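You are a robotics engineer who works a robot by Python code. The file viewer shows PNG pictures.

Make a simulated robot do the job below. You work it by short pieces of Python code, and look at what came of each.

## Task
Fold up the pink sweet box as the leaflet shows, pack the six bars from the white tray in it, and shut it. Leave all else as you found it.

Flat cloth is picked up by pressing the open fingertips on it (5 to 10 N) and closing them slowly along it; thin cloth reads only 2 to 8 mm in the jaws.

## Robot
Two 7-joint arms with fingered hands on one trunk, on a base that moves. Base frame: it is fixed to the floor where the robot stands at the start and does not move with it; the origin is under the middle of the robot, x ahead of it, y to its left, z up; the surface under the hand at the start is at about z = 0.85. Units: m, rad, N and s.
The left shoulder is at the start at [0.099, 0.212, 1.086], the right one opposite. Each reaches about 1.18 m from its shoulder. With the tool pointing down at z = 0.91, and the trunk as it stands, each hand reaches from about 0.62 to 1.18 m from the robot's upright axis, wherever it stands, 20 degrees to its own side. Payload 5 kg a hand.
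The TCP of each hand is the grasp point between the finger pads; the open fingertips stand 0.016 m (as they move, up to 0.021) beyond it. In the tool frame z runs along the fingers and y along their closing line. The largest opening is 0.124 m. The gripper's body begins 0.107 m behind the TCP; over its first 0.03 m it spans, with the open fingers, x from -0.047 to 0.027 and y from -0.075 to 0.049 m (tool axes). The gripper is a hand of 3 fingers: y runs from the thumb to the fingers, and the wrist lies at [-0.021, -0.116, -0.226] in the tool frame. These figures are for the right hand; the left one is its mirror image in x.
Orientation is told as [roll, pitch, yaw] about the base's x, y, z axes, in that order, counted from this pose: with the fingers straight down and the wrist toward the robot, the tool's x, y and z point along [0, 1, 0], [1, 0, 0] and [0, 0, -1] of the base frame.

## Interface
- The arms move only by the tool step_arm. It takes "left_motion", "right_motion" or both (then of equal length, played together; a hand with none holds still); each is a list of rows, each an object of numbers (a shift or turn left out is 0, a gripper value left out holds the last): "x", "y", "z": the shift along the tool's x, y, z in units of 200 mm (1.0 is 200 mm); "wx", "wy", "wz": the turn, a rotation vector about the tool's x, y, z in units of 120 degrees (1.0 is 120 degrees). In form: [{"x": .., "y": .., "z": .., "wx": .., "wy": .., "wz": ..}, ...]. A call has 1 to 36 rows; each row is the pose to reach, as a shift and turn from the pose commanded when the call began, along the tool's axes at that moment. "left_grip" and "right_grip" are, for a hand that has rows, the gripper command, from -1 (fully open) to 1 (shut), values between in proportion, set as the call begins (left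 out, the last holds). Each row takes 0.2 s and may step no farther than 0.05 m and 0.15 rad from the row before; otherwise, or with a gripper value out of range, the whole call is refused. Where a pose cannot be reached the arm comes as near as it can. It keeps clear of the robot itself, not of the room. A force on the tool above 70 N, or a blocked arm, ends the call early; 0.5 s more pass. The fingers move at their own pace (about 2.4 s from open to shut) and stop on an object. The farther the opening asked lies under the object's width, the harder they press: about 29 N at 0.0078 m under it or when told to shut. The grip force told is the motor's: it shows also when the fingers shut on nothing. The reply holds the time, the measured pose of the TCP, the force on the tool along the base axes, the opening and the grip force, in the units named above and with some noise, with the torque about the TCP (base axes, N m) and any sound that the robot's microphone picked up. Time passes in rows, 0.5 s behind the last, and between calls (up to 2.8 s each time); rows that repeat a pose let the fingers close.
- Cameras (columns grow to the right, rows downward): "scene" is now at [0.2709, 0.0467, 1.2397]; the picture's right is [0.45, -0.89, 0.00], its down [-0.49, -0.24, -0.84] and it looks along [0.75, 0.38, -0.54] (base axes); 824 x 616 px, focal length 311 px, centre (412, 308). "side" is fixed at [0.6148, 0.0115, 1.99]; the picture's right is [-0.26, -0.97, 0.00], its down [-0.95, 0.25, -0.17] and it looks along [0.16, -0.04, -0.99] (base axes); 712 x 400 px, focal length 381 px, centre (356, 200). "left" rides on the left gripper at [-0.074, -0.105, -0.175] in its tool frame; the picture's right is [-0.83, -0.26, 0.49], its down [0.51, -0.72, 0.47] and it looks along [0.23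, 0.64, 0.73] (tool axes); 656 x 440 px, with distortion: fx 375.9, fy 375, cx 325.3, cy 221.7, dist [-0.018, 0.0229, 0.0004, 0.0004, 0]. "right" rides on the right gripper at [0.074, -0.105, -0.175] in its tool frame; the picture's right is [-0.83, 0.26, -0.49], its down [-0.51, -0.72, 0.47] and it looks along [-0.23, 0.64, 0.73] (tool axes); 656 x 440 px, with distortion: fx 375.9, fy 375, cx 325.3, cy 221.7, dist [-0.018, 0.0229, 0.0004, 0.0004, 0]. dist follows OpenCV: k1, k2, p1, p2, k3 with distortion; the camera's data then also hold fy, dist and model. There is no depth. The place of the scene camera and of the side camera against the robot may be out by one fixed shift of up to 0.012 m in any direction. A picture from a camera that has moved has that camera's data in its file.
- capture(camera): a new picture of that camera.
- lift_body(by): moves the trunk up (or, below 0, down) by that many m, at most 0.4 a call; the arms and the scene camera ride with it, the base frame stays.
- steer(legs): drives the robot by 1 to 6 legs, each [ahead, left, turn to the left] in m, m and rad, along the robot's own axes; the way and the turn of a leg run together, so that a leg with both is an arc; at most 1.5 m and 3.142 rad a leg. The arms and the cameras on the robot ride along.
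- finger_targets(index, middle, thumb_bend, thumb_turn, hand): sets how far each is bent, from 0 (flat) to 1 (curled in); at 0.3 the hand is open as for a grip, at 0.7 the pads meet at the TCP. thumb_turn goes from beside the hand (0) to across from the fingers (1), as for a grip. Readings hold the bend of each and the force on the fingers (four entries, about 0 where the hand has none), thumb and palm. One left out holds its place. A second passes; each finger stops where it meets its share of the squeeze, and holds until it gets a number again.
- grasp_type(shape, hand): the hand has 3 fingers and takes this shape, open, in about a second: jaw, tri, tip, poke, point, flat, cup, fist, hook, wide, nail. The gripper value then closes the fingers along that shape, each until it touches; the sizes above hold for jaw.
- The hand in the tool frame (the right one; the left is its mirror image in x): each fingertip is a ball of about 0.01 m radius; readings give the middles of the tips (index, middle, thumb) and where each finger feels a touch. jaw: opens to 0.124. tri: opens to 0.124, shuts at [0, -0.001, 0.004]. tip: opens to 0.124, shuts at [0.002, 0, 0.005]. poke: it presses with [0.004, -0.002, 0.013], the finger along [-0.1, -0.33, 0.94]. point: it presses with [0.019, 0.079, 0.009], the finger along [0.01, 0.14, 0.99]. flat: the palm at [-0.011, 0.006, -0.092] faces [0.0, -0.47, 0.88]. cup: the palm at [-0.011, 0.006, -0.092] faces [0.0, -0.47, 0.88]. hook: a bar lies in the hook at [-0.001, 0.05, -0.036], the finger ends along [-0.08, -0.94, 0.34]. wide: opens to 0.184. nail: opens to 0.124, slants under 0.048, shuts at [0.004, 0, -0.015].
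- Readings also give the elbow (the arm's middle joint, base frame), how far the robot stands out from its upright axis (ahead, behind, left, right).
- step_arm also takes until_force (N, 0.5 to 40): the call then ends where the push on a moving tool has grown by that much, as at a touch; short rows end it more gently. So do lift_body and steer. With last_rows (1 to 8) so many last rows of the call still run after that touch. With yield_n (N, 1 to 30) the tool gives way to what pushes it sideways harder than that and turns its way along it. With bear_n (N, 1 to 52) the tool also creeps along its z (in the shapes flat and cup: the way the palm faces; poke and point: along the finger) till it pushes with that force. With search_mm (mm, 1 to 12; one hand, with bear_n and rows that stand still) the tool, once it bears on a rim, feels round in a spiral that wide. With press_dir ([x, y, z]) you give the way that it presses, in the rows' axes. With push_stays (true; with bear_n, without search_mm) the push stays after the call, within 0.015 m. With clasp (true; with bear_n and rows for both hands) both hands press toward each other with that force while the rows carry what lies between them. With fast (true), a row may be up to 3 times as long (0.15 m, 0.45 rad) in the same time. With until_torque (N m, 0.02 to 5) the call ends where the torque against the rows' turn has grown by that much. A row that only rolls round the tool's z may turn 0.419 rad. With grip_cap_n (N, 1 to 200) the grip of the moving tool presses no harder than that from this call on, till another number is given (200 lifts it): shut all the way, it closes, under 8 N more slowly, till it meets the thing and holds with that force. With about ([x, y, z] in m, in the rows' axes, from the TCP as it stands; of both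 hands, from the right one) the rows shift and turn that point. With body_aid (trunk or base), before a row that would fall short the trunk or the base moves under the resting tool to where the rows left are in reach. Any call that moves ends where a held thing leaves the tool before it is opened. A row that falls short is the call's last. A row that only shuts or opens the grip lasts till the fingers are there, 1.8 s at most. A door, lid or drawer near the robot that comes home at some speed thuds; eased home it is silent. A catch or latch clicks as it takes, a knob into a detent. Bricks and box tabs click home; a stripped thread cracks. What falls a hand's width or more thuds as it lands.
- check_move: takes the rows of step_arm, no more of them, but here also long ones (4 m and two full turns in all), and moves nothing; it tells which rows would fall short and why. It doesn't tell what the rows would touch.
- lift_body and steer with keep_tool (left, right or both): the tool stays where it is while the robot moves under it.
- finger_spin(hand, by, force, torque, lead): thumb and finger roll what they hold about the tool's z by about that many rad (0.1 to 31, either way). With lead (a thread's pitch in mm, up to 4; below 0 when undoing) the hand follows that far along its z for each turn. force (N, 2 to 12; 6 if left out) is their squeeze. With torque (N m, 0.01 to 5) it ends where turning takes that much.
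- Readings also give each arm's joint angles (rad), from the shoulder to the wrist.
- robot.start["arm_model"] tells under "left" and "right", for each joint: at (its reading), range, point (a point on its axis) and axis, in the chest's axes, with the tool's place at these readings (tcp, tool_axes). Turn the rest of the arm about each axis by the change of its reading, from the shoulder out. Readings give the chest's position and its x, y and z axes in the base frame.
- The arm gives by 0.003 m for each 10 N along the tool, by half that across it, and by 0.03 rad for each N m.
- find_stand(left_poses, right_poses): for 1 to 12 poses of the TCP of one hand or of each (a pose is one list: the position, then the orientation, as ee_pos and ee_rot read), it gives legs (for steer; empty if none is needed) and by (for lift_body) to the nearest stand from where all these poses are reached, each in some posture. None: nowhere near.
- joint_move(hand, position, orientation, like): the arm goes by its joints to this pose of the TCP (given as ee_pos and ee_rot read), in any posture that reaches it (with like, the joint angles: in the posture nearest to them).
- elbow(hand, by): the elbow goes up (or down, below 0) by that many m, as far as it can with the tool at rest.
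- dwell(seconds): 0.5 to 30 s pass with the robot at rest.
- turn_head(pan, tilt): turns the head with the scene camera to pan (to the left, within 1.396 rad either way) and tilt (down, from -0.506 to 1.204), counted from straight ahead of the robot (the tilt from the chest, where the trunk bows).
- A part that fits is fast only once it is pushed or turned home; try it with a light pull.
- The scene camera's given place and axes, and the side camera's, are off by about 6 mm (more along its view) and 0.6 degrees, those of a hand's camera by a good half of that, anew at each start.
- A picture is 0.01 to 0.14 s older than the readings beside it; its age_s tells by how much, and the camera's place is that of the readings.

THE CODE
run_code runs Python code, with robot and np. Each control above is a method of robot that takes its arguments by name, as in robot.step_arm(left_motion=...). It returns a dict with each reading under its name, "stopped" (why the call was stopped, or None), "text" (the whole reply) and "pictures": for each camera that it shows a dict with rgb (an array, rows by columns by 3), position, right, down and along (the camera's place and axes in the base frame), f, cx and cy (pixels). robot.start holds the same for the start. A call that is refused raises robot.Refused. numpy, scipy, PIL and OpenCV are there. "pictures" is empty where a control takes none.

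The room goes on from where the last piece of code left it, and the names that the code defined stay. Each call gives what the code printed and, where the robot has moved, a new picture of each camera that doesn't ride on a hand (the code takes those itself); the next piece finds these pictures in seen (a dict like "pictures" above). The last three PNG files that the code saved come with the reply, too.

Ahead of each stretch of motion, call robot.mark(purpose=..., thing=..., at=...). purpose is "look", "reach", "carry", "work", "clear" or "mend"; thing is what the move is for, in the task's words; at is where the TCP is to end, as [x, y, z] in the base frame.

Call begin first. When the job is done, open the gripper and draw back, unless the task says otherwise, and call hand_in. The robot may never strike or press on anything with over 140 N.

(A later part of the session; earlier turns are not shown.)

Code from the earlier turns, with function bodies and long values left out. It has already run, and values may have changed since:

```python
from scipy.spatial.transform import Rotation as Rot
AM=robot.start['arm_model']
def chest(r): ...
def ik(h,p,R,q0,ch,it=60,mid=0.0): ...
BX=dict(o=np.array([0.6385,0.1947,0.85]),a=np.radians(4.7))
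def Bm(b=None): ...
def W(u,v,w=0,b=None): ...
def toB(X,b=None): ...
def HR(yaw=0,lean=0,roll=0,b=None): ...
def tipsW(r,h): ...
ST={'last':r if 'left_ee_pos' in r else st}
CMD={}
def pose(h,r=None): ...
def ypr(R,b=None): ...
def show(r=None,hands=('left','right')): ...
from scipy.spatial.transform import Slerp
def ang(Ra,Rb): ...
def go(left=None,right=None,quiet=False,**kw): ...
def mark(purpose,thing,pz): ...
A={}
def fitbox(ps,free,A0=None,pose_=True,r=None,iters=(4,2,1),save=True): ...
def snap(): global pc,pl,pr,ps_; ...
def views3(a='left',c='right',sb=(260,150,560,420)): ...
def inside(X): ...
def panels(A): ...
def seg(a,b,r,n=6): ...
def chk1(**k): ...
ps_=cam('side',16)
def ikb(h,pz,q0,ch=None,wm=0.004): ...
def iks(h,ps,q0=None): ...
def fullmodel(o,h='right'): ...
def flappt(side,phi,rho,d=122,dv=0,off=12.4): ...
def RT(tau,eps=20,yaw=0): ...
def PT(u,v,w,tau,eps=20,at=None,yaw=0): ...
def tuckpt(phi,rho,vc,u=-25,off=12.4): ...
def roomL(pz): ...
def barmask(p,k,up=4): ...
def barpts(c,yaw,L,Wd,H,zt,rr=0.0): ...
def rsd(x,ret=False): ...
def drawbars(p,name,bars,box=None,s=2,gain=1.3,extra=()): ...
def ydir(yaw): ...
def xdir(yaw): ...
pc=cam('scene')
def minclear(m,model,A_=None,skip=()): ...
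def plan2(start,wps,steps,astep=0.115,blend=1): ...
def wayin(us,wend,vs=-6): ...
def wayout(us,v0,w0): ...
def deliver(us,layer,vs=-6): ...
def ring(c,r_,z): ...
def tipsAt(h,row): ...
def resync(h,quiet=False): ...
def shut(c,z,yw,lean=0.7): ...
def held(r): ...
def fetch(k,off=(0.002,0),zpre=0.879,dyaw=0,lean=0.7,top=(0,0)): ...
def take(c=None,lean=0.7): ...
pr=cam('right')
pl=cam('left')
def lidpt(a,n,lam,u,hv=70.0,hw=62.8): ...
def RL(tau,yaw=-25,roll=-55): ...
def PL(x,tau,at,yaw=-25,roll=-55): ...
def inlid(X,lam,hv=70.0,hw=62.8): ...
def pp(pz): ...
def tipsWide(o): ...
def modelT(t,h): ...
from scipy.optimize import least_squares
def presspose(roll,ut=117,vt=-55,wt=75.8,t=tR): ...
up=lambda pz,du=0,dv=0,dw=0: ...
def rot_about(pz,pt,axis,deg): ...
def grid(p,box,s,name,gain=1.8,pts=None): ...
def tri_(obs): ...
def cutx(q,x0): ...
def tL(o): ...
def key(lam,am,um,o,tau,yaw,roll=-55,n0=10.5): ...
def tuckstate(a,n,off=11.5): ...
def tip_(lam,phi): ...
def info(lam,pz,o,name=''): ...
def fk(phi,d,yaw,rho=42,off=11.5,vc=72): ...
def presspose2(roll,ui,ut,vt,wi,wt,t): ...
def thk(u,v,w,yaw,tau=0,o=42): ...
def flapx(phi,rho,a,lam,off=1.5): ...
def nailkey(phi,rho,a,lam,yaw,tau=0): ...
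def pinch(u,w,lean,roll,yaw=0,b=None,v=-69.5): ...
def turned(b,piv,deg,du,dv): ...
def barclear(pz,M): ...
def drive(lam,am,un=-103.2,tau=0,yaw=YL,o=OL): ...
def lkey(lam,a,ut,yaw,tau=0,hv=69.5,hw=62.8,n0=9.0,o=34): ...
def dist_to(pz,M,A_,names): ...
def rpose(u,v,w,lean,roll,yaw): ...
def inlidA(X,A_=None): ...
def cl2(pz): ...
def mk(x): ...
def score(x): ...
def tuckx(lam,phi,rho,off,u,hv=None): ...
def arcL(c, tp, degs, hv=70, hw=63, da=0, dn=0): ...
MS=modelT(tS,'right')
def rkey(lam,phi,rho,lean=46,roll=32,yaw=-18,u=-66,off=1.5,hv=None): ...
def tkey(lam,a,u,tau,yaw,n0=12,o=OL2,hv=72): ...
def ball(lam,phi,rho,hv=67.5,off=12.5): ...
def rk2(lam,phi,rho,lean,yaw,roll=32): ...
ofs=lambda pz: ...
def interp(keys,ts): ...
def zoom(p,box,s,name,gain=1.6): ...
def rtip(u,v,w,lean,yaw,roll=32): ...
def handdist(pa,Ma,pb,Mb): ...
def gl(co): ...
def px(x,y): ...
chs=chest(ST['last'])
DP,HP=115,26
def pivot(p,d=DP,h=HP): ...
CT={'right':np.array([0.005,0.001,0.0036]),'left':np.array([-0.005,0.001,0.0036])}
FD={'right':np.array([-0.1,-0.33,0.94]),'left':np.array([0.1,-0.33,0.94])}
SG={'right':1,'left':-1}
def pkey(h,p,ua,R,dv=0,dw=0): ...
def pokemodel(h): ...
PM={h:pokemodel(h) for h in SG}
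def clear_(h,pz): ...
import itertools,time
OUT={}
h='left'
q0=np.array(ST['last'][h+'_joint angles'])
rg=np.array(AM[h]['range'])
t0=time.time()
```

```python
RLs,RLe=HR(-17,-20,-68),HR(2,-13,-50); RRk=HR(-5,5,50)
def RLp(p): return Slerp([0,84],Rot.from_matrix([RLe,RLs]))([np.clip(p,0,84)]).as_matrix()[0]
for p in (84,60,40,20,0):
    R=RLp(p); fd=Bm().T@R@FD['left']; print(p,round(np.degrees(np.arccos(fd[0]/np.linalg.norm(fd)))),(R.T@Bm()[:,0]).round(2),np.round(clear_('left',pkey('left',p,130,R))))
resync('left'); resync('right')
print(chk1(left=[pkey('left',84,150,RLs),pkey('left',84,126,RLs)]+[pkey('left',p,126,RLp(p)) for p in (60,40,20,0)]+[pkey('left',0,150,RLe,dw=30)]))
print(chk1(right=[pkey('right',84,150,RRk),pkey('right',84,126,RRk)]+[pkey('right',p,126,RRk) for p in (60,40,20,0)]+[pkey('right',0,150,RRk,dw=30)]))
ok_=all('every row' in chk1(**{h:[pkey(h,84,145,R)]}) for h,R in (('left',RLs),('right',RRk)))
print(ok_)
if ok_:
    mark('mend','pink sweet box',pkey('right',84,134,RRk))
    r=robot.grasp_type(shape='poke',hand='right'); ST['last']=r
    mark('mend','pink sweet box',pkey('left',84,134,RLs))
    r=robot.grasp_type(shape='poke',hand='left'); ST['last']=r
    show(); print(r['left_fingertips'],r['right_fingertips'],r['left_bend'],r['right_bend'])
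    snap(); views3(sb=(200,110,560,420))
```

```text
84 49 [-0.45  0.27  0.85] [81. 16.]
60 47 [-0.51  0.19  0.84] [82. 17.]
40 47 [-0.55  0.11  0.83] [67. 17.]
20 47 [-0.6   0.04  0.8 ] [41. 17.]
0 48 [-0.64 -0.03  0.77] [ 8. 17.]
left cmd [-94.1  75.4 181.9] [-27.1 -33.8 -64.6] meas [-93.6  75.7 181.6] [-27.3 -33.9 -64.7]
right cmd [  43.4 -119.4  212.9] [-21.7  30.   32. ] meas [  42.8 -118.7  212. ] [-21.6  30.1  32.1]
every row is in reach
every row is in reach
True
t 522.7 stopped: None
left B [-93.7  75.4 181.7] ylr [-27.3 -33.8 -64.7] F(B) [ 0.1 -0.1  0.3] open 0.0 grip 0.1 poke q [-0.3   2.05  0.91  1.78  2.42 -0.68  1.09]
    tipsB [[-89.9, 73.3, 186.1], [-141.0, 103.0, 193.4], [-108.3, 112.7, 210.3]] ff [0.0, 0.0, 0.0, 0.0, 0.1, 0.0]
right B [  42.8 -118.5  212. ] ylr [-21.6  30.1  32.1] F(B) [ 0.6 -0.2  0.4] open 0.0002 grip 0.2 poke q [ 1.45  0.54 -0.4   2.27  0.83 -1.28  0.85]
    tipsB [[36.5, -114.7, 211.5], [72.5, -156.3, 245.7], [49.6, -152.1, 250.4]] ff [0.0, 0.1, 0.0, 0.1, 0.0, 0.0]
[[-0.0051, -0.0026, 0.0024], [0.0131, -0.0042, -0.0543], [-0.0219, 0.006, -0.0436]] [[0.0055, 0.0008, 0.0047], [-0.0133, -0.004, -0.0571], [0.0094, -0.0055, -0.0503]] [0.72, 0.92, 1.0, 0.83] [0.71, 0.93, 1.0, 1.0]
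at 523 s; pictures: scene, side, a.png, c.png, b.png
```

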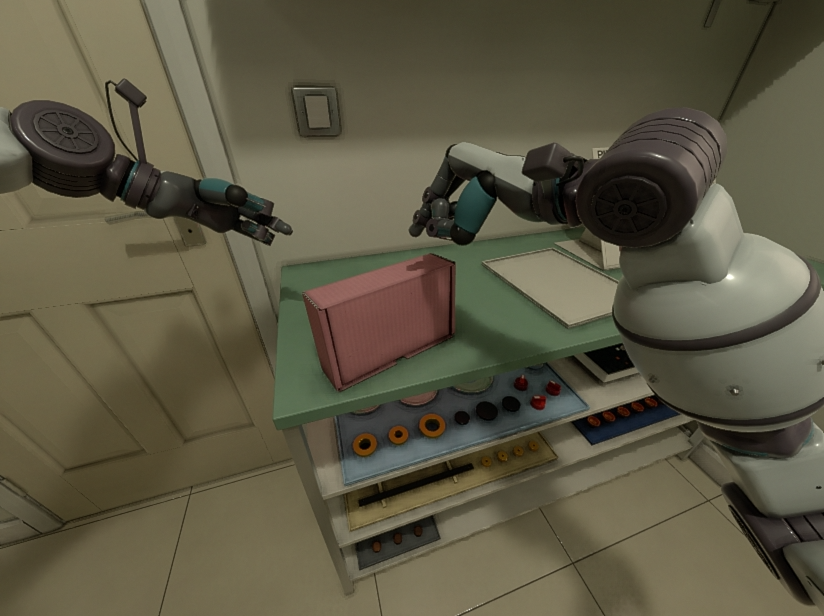

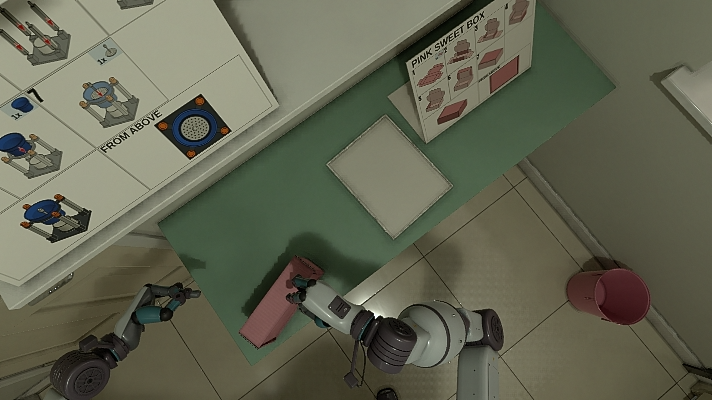

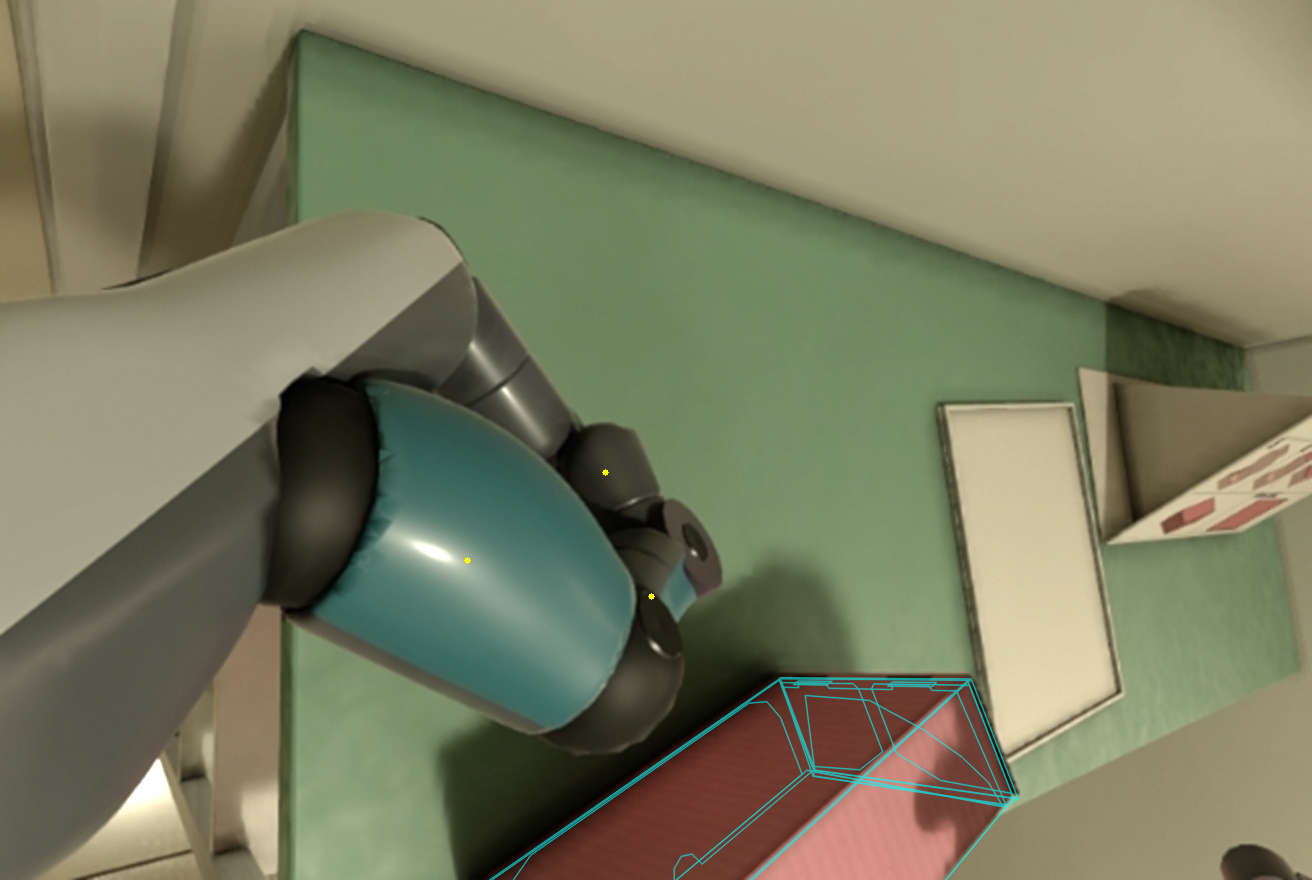

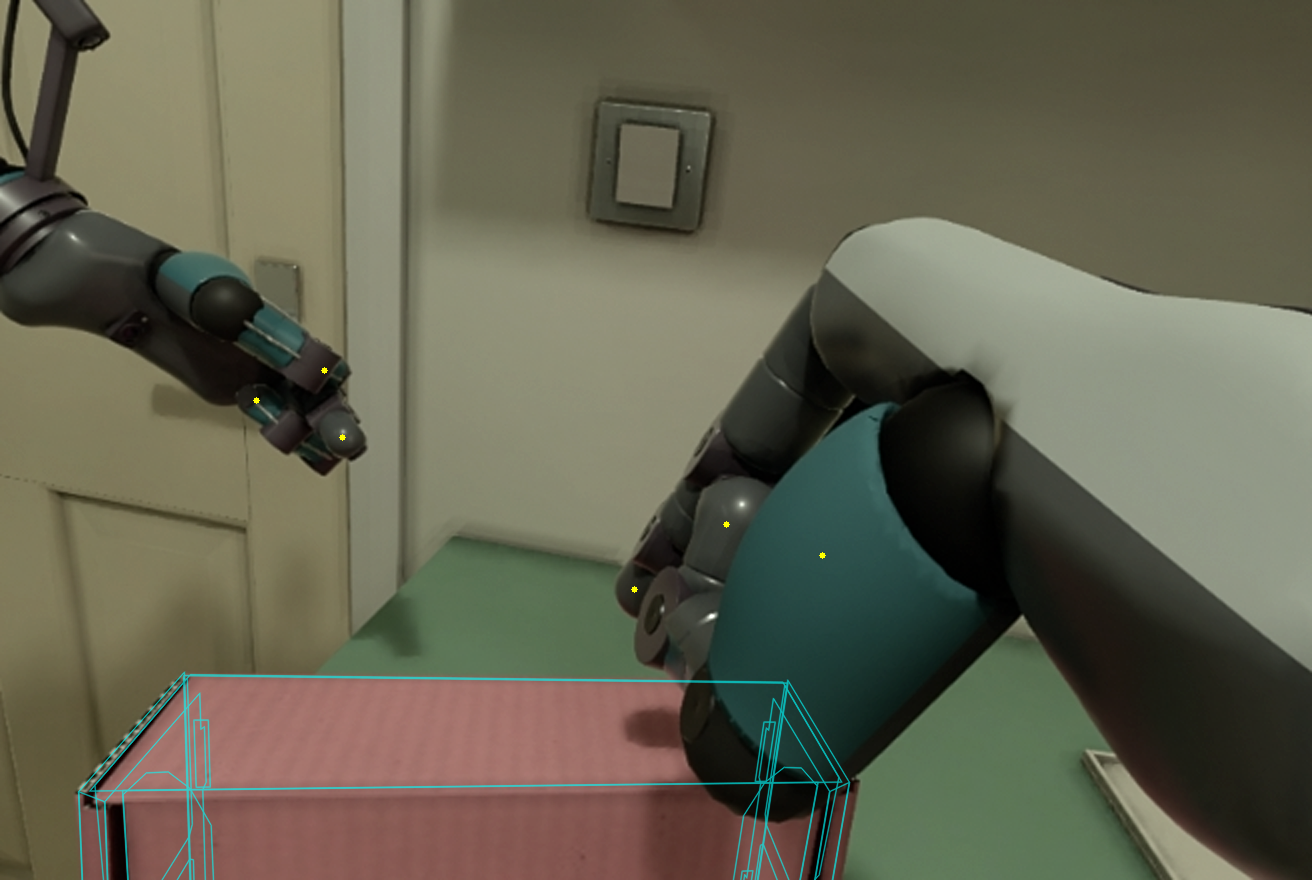

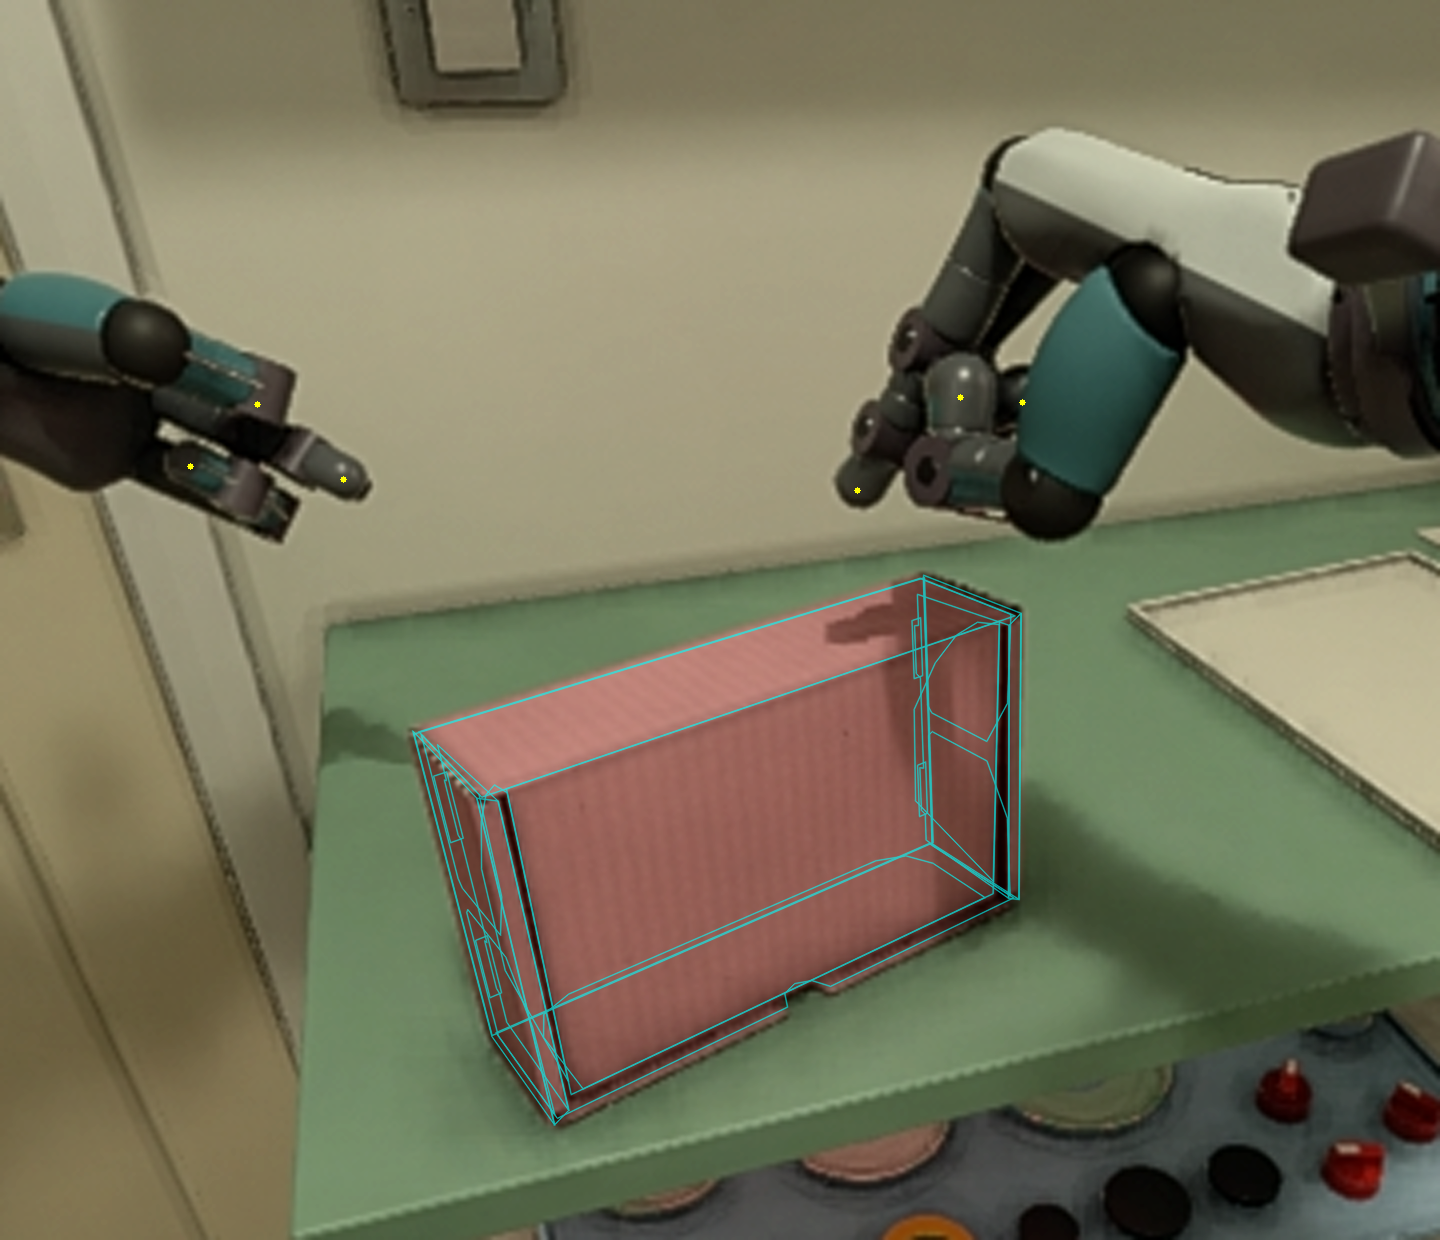

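```python
A['f']=84.5
fitbox([pc,ps_,pr,pl],['pitch','lift','b'],iters=(2,1))
print(BX,A['pitch'])
resync('left'); resync('right')
CT['right']=np.array([0.0055,0.0008,0.0045]); CT['left']=np.array([-0.0052,-0.001,0.0035])
RLs,RLe=HR(-17,-20,-68),HR(2,-13,-50); RRk=HR(-5,5,50)
for h in SG: PM[h]['tip']=[(CT[h],10)]
def mixR(Ra,Rb,t): return Slerp([0,1],Rot.from_matrix([Ra,Rb]))([t]).as_matrix()[0]
def tp(h,u,v,w,R): return W(u,v,w)-R@CT[h],R
P0=A['pitch']; v0,w0=pivot(P0); print(v0,w0)
wR=[tp('right',115,-100,196,mixR(CMD['right'][1],RRk,0.55)),tp('right',158,-88,165,mixR(CMD['right'][1],RRk,0.9)),tp('right',156,v0,w0+8,RRk),tp('right',137,v0,w0,RRk)]
wL=[tp('left',-135,20,165,mixR(CMD['left'][1],RLs,0.4)),tp('left',-155,-35,135,mixR(CMD['left'][1],RLs,0.8)),tp('left',-153,v0+5,w0+2,RLs),tp('left',-137,v0,w0,RLs)]
pr_=plan2(CMD['right'],wR,[0.022,0.022,0.016,0.007],blend=1); pl_=plan2(CMD['left'],wL,[0.022,0.022,0.016,0.007],blend=1)
names=['b','lid','sL','sR','pL','pR']+[k for k in panels(A) if k.startswith('base') or k.startswith('floor')]
print(list(panels(A)),len(pr_),len(pl_))
print([dist_to(p,PM['right'],A,names)[:2] for p in pr_]); print([dist_to(p,PM['left'],A,names)[:2] for p in pl_])
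print([round(roomL(p)[0]) for p in pl_])
print(chk1(left=pl_,right=pr_))
```

```text
shift [0.6 2.7] turn -0.2 {'pitch': 84.8, 'lift': -1.6, 'b': 89.2} info [3.05 3.12 2.06 5.54 3.4  0.82]
{'o': array([0.647, 0.285, 0.854]), 'a': np.float64(0.6867428100249655)} 84.82755602933962
left cmd [-94.8  72.2 181.9] [-26.9 -33.8 -64.6] meas [-94.5  72.4 181.7] [-27.1 -33.8 -64.7]
right cmd [  43.4 -121.7  212.9] [-21.4  30.   32. ] meas [  42.6 -121.1  212. ] [-21.4  30.1  32.1]
-84.6264600356525 115.76486205097278
['base', 'f', 'b', 'lid', 'tuck', 'efR', 'ebR', 'dR', 'sR', 'iR', 'slotR1', 'slotR-1', 'efL', 'ebL', 'dL', 'sL', 'iL', 'slotL1', 'slotL-1', 'pR', 'pL'] 13 13
[(55.6, 'tip'), (52.2, 'tip'), (47.2, 'fist'), (43.3, 'tip'), (35.9, 'tip'), (33.1, 'tip'), (33.3, 'tip'), (31.1, 'tip'), (29.0, 'tip'), (25.6, 'tip'), (20.0, 'tip'), (14.5, 'tip'), (10.3, 'tip')]
[(99, ''), (93.8, 'fist'), (84.0, 'tip'), (68.6, 'tip'), (53.3, 'tip'), (40.3, 'tip'), (32.5, 'tip'), (28.3, 'tip'), (27.0, 'tip'), (24.9, 'tip'), (20.1, 'tip'), (14.5, 'tip'), (10.3, 'tip')]
[188, 198, 212, 228, 247, 266, 286, 302, 318, 330, 336, 338, 339]
every row is in reach
at 523 s; pictures: scene, side
```

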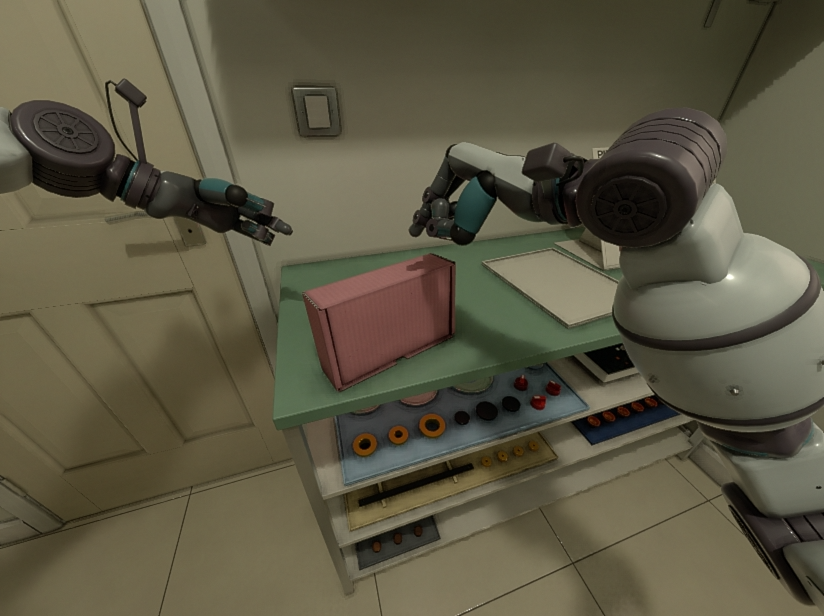

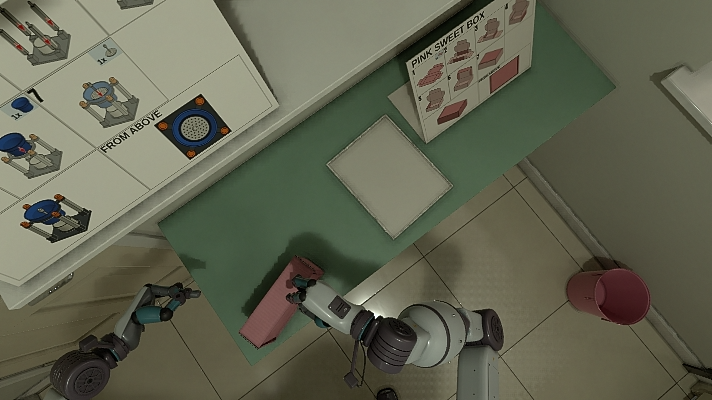

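```python
mark('mend','pink sweet box',wR[-1])
r=go(left=pl_,right=pr_)
print(r['left_fingertips'],r['right_fingertips'])
snap(); views3(a='side',sb=(200,180,560,420))
def armclear(h,pz,q0):
    q,e,pts=ik(h,pz[0],pz[1],q0,chest(ST['last']),it=60)
    X=np.linspace(pts[3],pts[5],15); io=inside(X); dz=(X[:,2]-0.85)*1000
    d=np.hypot(np.maximum(-io[:,0],0),np.hypot(np.maximum(-io[:,1],0),np.maximum(dz,0)))
    return q,round(e*1000,1),round(d.min()),pts[3].round(2)
for h in SG:
    q=np.array(r[h+'_joint angles'])
    for p in (60,30,0):
        q,*o=armclear(h,pkey(h,p,126,RRk if h=='right' else RLp(p)),q); print(h,p,o,q.round(2))
```

```text
t 526.4 stopped: None
left B [-140.7  -82.1  111.3] ylr [-16.9 -20.  -68.2] F(B) [-0.3  0.4 -0.7] open 0.0 grip 0.0 poke q [-0.08  1.78  0.6   2.41  0.94 -0.39  2.38]
    tipsB [[-135.5, -81.8, 114.9], [-196.0, -66.1, 121.6], [-181.0, -66.1, 137.9]] ff [0.0, 0.0, 0.0, 0.1, 0.0, 0.1]
right B [143.7 -86.3 115.3] ylr [-5.1  5.3 50. ] F(B) [-0.9 -0.7 -0.2] open 0.0002 grip 0.0 poke q [ 1.47  0.52 -0.35  1.66  1.54 -1.39  0.42]
    tipsB [[136.6, -84.9, 116.6], [195.2, -97.3, 141.4], [175.2, -98.2, 154.2]] ff [0.1, 0.1, 0.0, 0.1, 0.1, 0.1]
  > left joints allow a turn about the tool's z of: [0.349, -2.443]
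  > right joints allow a turn about the tool's z of: [2.967, -1.92]
[[-0.0055, 0.0005, 0.0031], [0.0127, -0.0043, -0.0569], [-0.0083, -0.0057, -0.0498]] [[0.0055, 0.0008, 0.0047], [-0.0133, -0.004, -0.0571], [0.0094, -0.0055, -0.0503]]
right 60 [np.float64(0.0), 133, array([ 0.38, -0.23,  0.83])] [ 1.53  0.44 -0.4   1.56  1.49 -1.37  0.4 ]
right 30 [np.float64(0.0), 102, array([ 0.39, -0.2 ,  0.84])] [ 1.56  0.37 -0.44  1.41  1.46 -1.33  0.31]
right 0 [np.float64(0.0), 65, array([ 0.39, -0.18,  0.82])] [ 1.54  0.32 -0.46  1.31  1.45 -1.28  0.21]
left 60 [np.float64(0.0), 277, array([0.06, 0.81, 1.18])] [-0.08  1.87  0.61  2.32  0.95 -0.45  2.4 ]
left 30 [np.float64(0.0), 262, array([0.08, 0.8 , 1.2 ])] [-0.14  1.94  0.62  2.25  0.86 -0.53  2.46]
left 0 [np.float64(0.0), 220, array([0.12, 0.79, 1.19])] [-0.27  2.    0.66  2.22  0.68 -0.65  2.6 ]
at 526 s; pictures: scene, side, a.png, c.png, b.png
```

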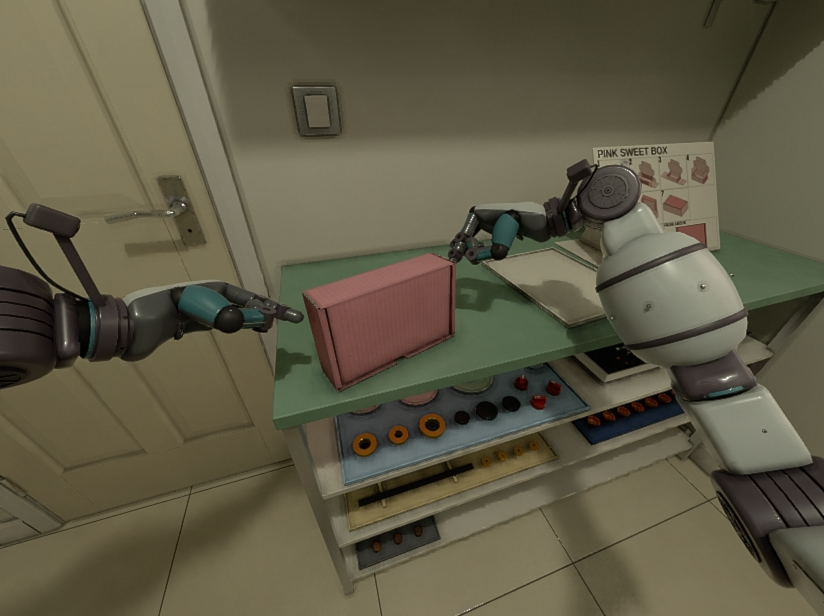

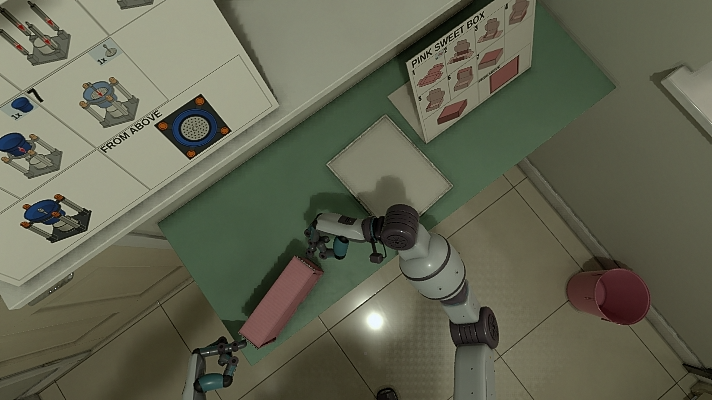

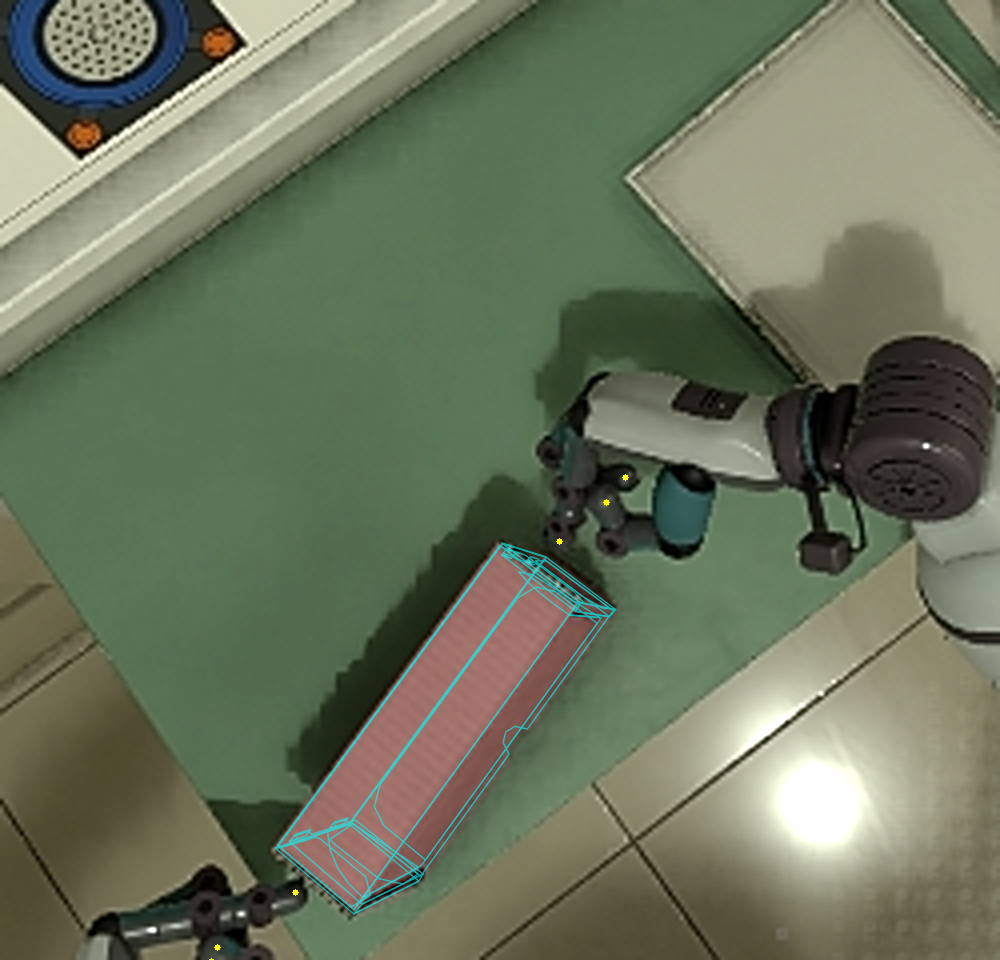

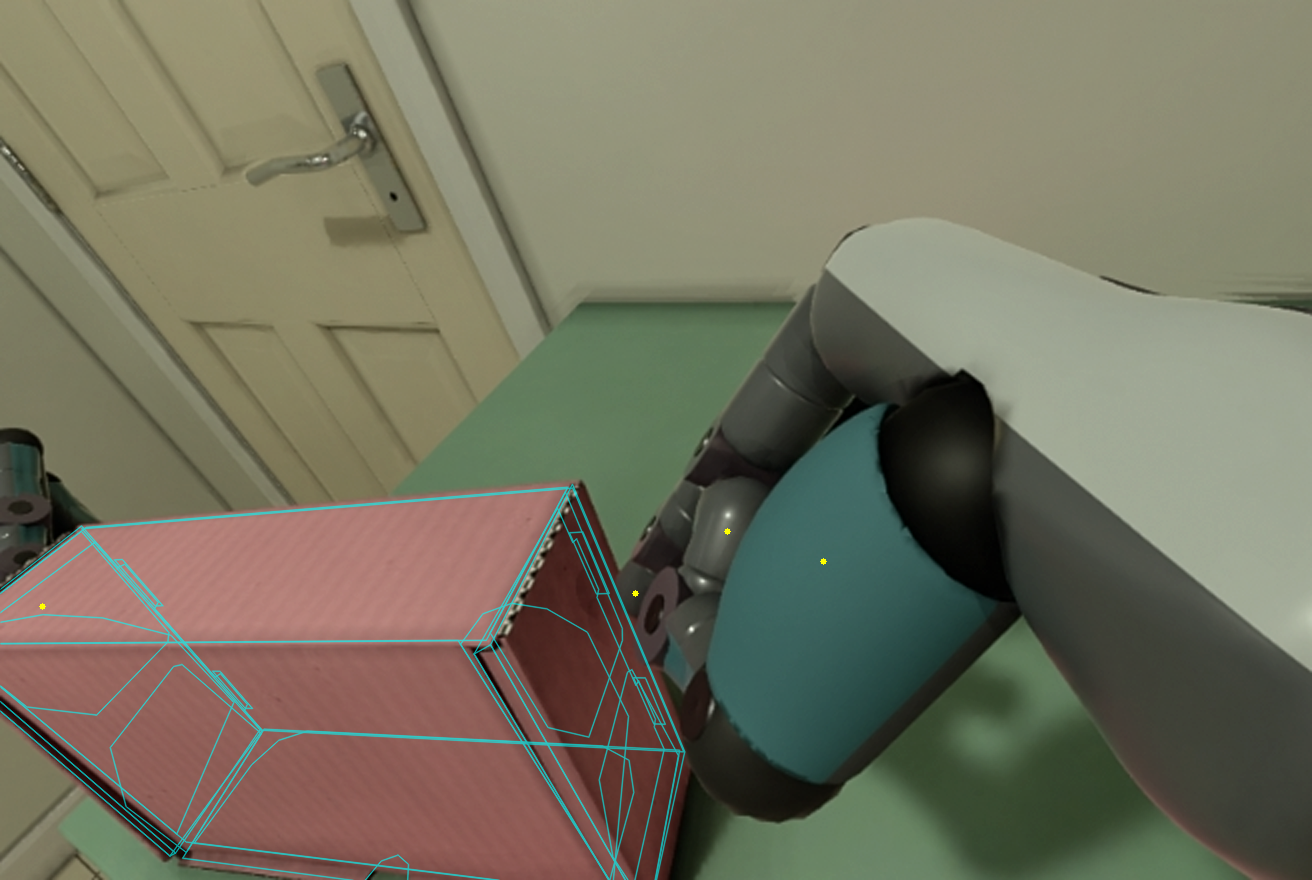

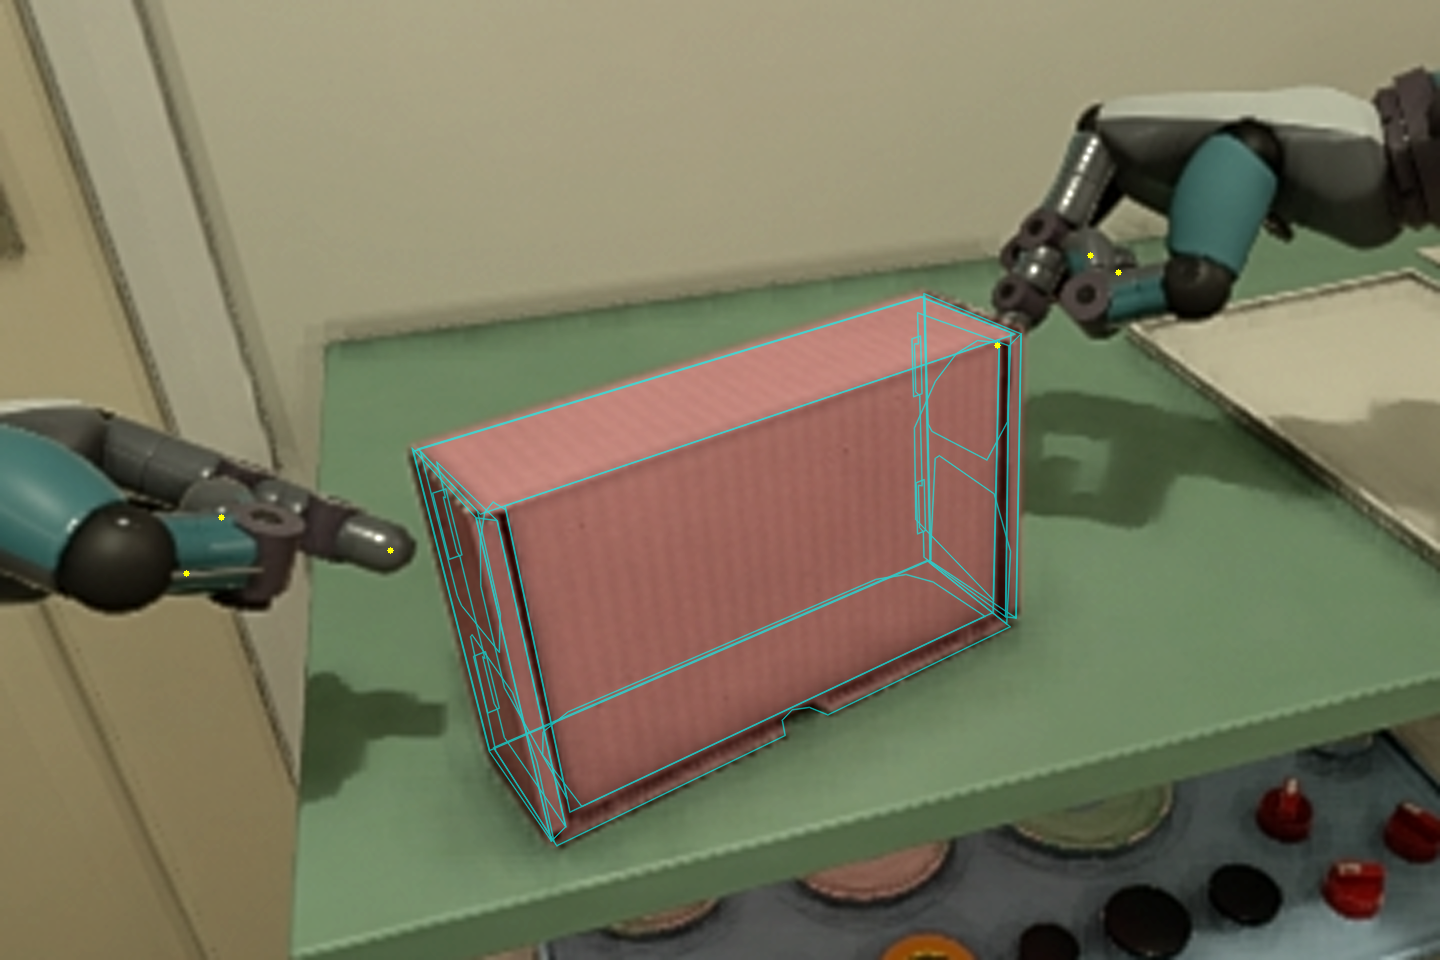

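```python
def fclear(pts):
    t=np.linspace(0,1,21); X=pts[5][None]+(pts[3]-pts[5])[None]*t[:,None]; rad=np.interp(t,[0,0.15,0.27,0.48,0.62,0.9,1],[60,55,80,80,55,55,65])
    io=inside(X); dz=(X[:,2]-0.85)*1000
    d=np.hypot(np.maximum(-io[:,0],0),np.hypot(np.maximum(-io[:,1],0),np.maximum(dz,0)))-rad
    return round(float(d.min())),round(float(t[d.argmin()]),2)
ch_=chest(ST['last']); qn=np.array(ST['last']['right_joint angles']); rg=np.array(AM['right']['range'])
def with_elbow(h,pz,q0,ez):
    rg=np.array(AM[h]['range'])
    def rs(q):
        x,Rc,pts,_=fk(h,q,ch_); return np.r_[pz[0]-x,0.3*Rot.from_matrix(pz[1]@Rc.T).as_rotvec(),0.2*(pts[3][2]-ez),1e-4*(q-q0)]
    return least_squares(rs,q0,bounds=(rg[:,0]+0.02,rg[:,1]-0.02)).x
e0=fk('right',qn,ch_)[2][3]; print(e0,ST['last']['right_elbow'],fclear(fk('right',qn,ch_)[2]))
for de in (0,0.08,0.15):
    q1=with_elbow('right',CMD['right'],qn,e0[2]+de)
    for Re in (RRk,HR(-10,0,44)):
        q=q1.copy(); o=[]
        for p in (60,30,0):
            q,e,pts=ik('right',*pkey('right',p,126,mixR(RRk,Re,1-p/84)),q,ch_,it=60); o.append((fclear(pts),round(float(pts[3][2]),2)))
        fd=Bm().T@Re@FD['right']
        print(de,ypr(Re).round(),o,q.round(2),round(np.degrees(np.arccos(-fd[0]/np.linalg.norm(fd)))),np.round(clear_('right',pkey('right',0,130,Re))))
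```

```text
[ 0.352 -0.267  0.823] [0.3511, -0.2658, 0.8271] (75, 0.4)
0 [-5.  5. 50.] [((54, 0.45), 0.83), ((25, 0.5), 0.84), ((-12, 0.5), 0.82)] [ 1.54  0.32 -0.46  1.31  1.44 -1.28  0.21] 47 [12. -0.]
0 [-10.  -0.  44.] [((61, 0.45), 0.84), ((40, 0.5), 0.85), ((10, 0.5), 0.84)] [ 1.57  0.35 -0.53  1.38  1.31 -1.3   0.38] 51 [20. -0.]
0.08 [-5.  5. 50.] [((89, 0.45), 0.9), ((55, 0.45), 0.9), ((14, 0.45), 0.88)] [ 1.67  0.48 -0.79  1.31  1.71 -1.07  0.21] 47 [12. -0.]
0.08 [-10.  -0.  44.] [((97, 0.45), 0.91), ((73, 0.45), 0.91), ((42, 0.45), 0.9)] [ 1.73  0.52 -0.87  1.38  1.56 -1.07  0.42] 51 [20. -0.]
0.15 [-5.  5. 50.] [((116, 0.4), 0.97), ((82, 0.45), 0.96), ((39, 0.45), 0.93)] [ 1.81  0.57 -1.07  1.31  1.93 -0.91  0.16] 47 [12. -0.]
0.15 [-10.  -0.  44.] [((126, 0.4), 0.98), ((103, 0.45), 0.98), ((70, 0.45), 0.97)] [ 1.89  0.6  -1.17  1.38  1.77 -0.89  0.4 ] 51 [20. -0.]
at 526 s; pictures: none, as the robot has not moved
```

```python
mark('mend','pink sweet box',CMD['right'])
r=robot.elbow(hand='right',by=0.15); ST['last']=r; print(r['right_elbow'],r['stopped'])
resync('left'); resync('right')
CT['left']=np.array(r['left_fingertips'][0]); CT['right']=np.array(r['right_fingertips'][0])
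for h in SG: print(h,toB(CMD[h][0]+CMD[h][1]@CT[h]).round(1),toB(tipsW(r,h)[0]).round(1))
us=[134,131.5,130,129,128,127,126,125,124,123,122,121,120,119]
pl_=[tp('left',-u,v0,w0,RLs) for u in us]; pr_=[tp('right',u,v0,w0,RRk) for u in us]
print(chk1(left=pl_,right=pr_))
mark('mend','pink sweet box',pr_[-4])
r=go(left=pl_,right=pr_,until_force=5)
resync('left'); resync('right')
for h in SG: print(h,toB(CMD[h][0]+CMD[h][1]@CT[h]).round(1),toB(tipsW(r,h)[0]).round(1),r[h+'_fingertips'][0],r[h+'_elbow'])
snap(); views3(a='side',sb=(200,180,560,420))
```

```text
[0.3463, -0.3834, 0.978] None
left cmd [-142.2  -83.3  112.2] [-17. -20. -68.] meas [-142.2  -82.9  111.1] [-16.9 -20.  -68.2]
right cmd [143.9 -86.  114.5] [-5.  5. 50.] meas [143.7 -86.  114.8] [-4.8  5.2 50. ]
right [136.8 -84.7 115.7] [136.7 -84.8 116.1]
left [-136.9  -83.   115.8] [-136.9  -82.6  114.7]
every row is in reach
t 530.3 stopped: stopped in row 8 (left hand): the force on the tool changed by as much as was asked; the commanded pose now lies on the row's line, as far along as the tool got
left B [-132.4  -85.5  112.1] ylr [-16.9 -20.  -68.2] F(B) [-1.8 -0.8  0.4] open 0.0 grip 0.0 poke q [-0.13  1.81  0.63  2.4   0.87 -0.39  2.46]
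    tipsB [[-127.4, -85.1, 114.4], [-187.7, -69.6, 122.4], [-171.5, -68.2, 137.8]] ff [2.1, 0.0, 0.1, 0.0, 0.1, 0.0]
right B [135.9 -86.7 114.2] ylr [-5.  5. 50.] F(B) [3.8 1.6 0.7] open 0.0002 grip 0.0 poke q [ 1.82  0.86 -1.03  1.67  1.98 -0.92  0.33]
    tipsB [[131.0, -84.3, 114.8], [187.4, -97.6, 140.3], [167.4, -95.7, 152.3]] ff [2.6, 0.0, 0.1, 0.0, 0.0, 0.1]
  > left_touch: [[-0.0089, 0.0063, 0.0151], -, -]
  > right_touch: [[0.0077, 0.0056, 0.0155], -, -]
  > left joints allow a turn about the tool's z of: [0.524, -2.443]
  > right joints allow a turn about the tool's z of: [2.967, -2.094]
  > stopped in row 8 (left hand): the force on the tool changed by as much as was asked; the commanded pose now lies on the row's line, as far along as the tool got
left cmd [-132.6  -84.8  112.1] [-17. -20. -68.] meas [-132.4  -85.5  112.1] [-16.9 -20.  -68.2]
right cmd [134.3 -85.9 114.6] [-5.  5. 50.] meas [135.9 -86.7 114.2] [-5.  5. 50.]
right [127.3 -84.5 115.8] [131.  -84.3 114.8] [0.0036, 0.0021, 0.0036] [0.3434, -0.3842, 0.9776]
left [-127.3  -84.5  115.6] [-127.4  -85.1  114.4] [-0.0043, 0.001, 0.0033] [0.039, 0.8185, 1.1638]
at 530 s; pictures: scene, side, a.png, c.png, b.png
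```

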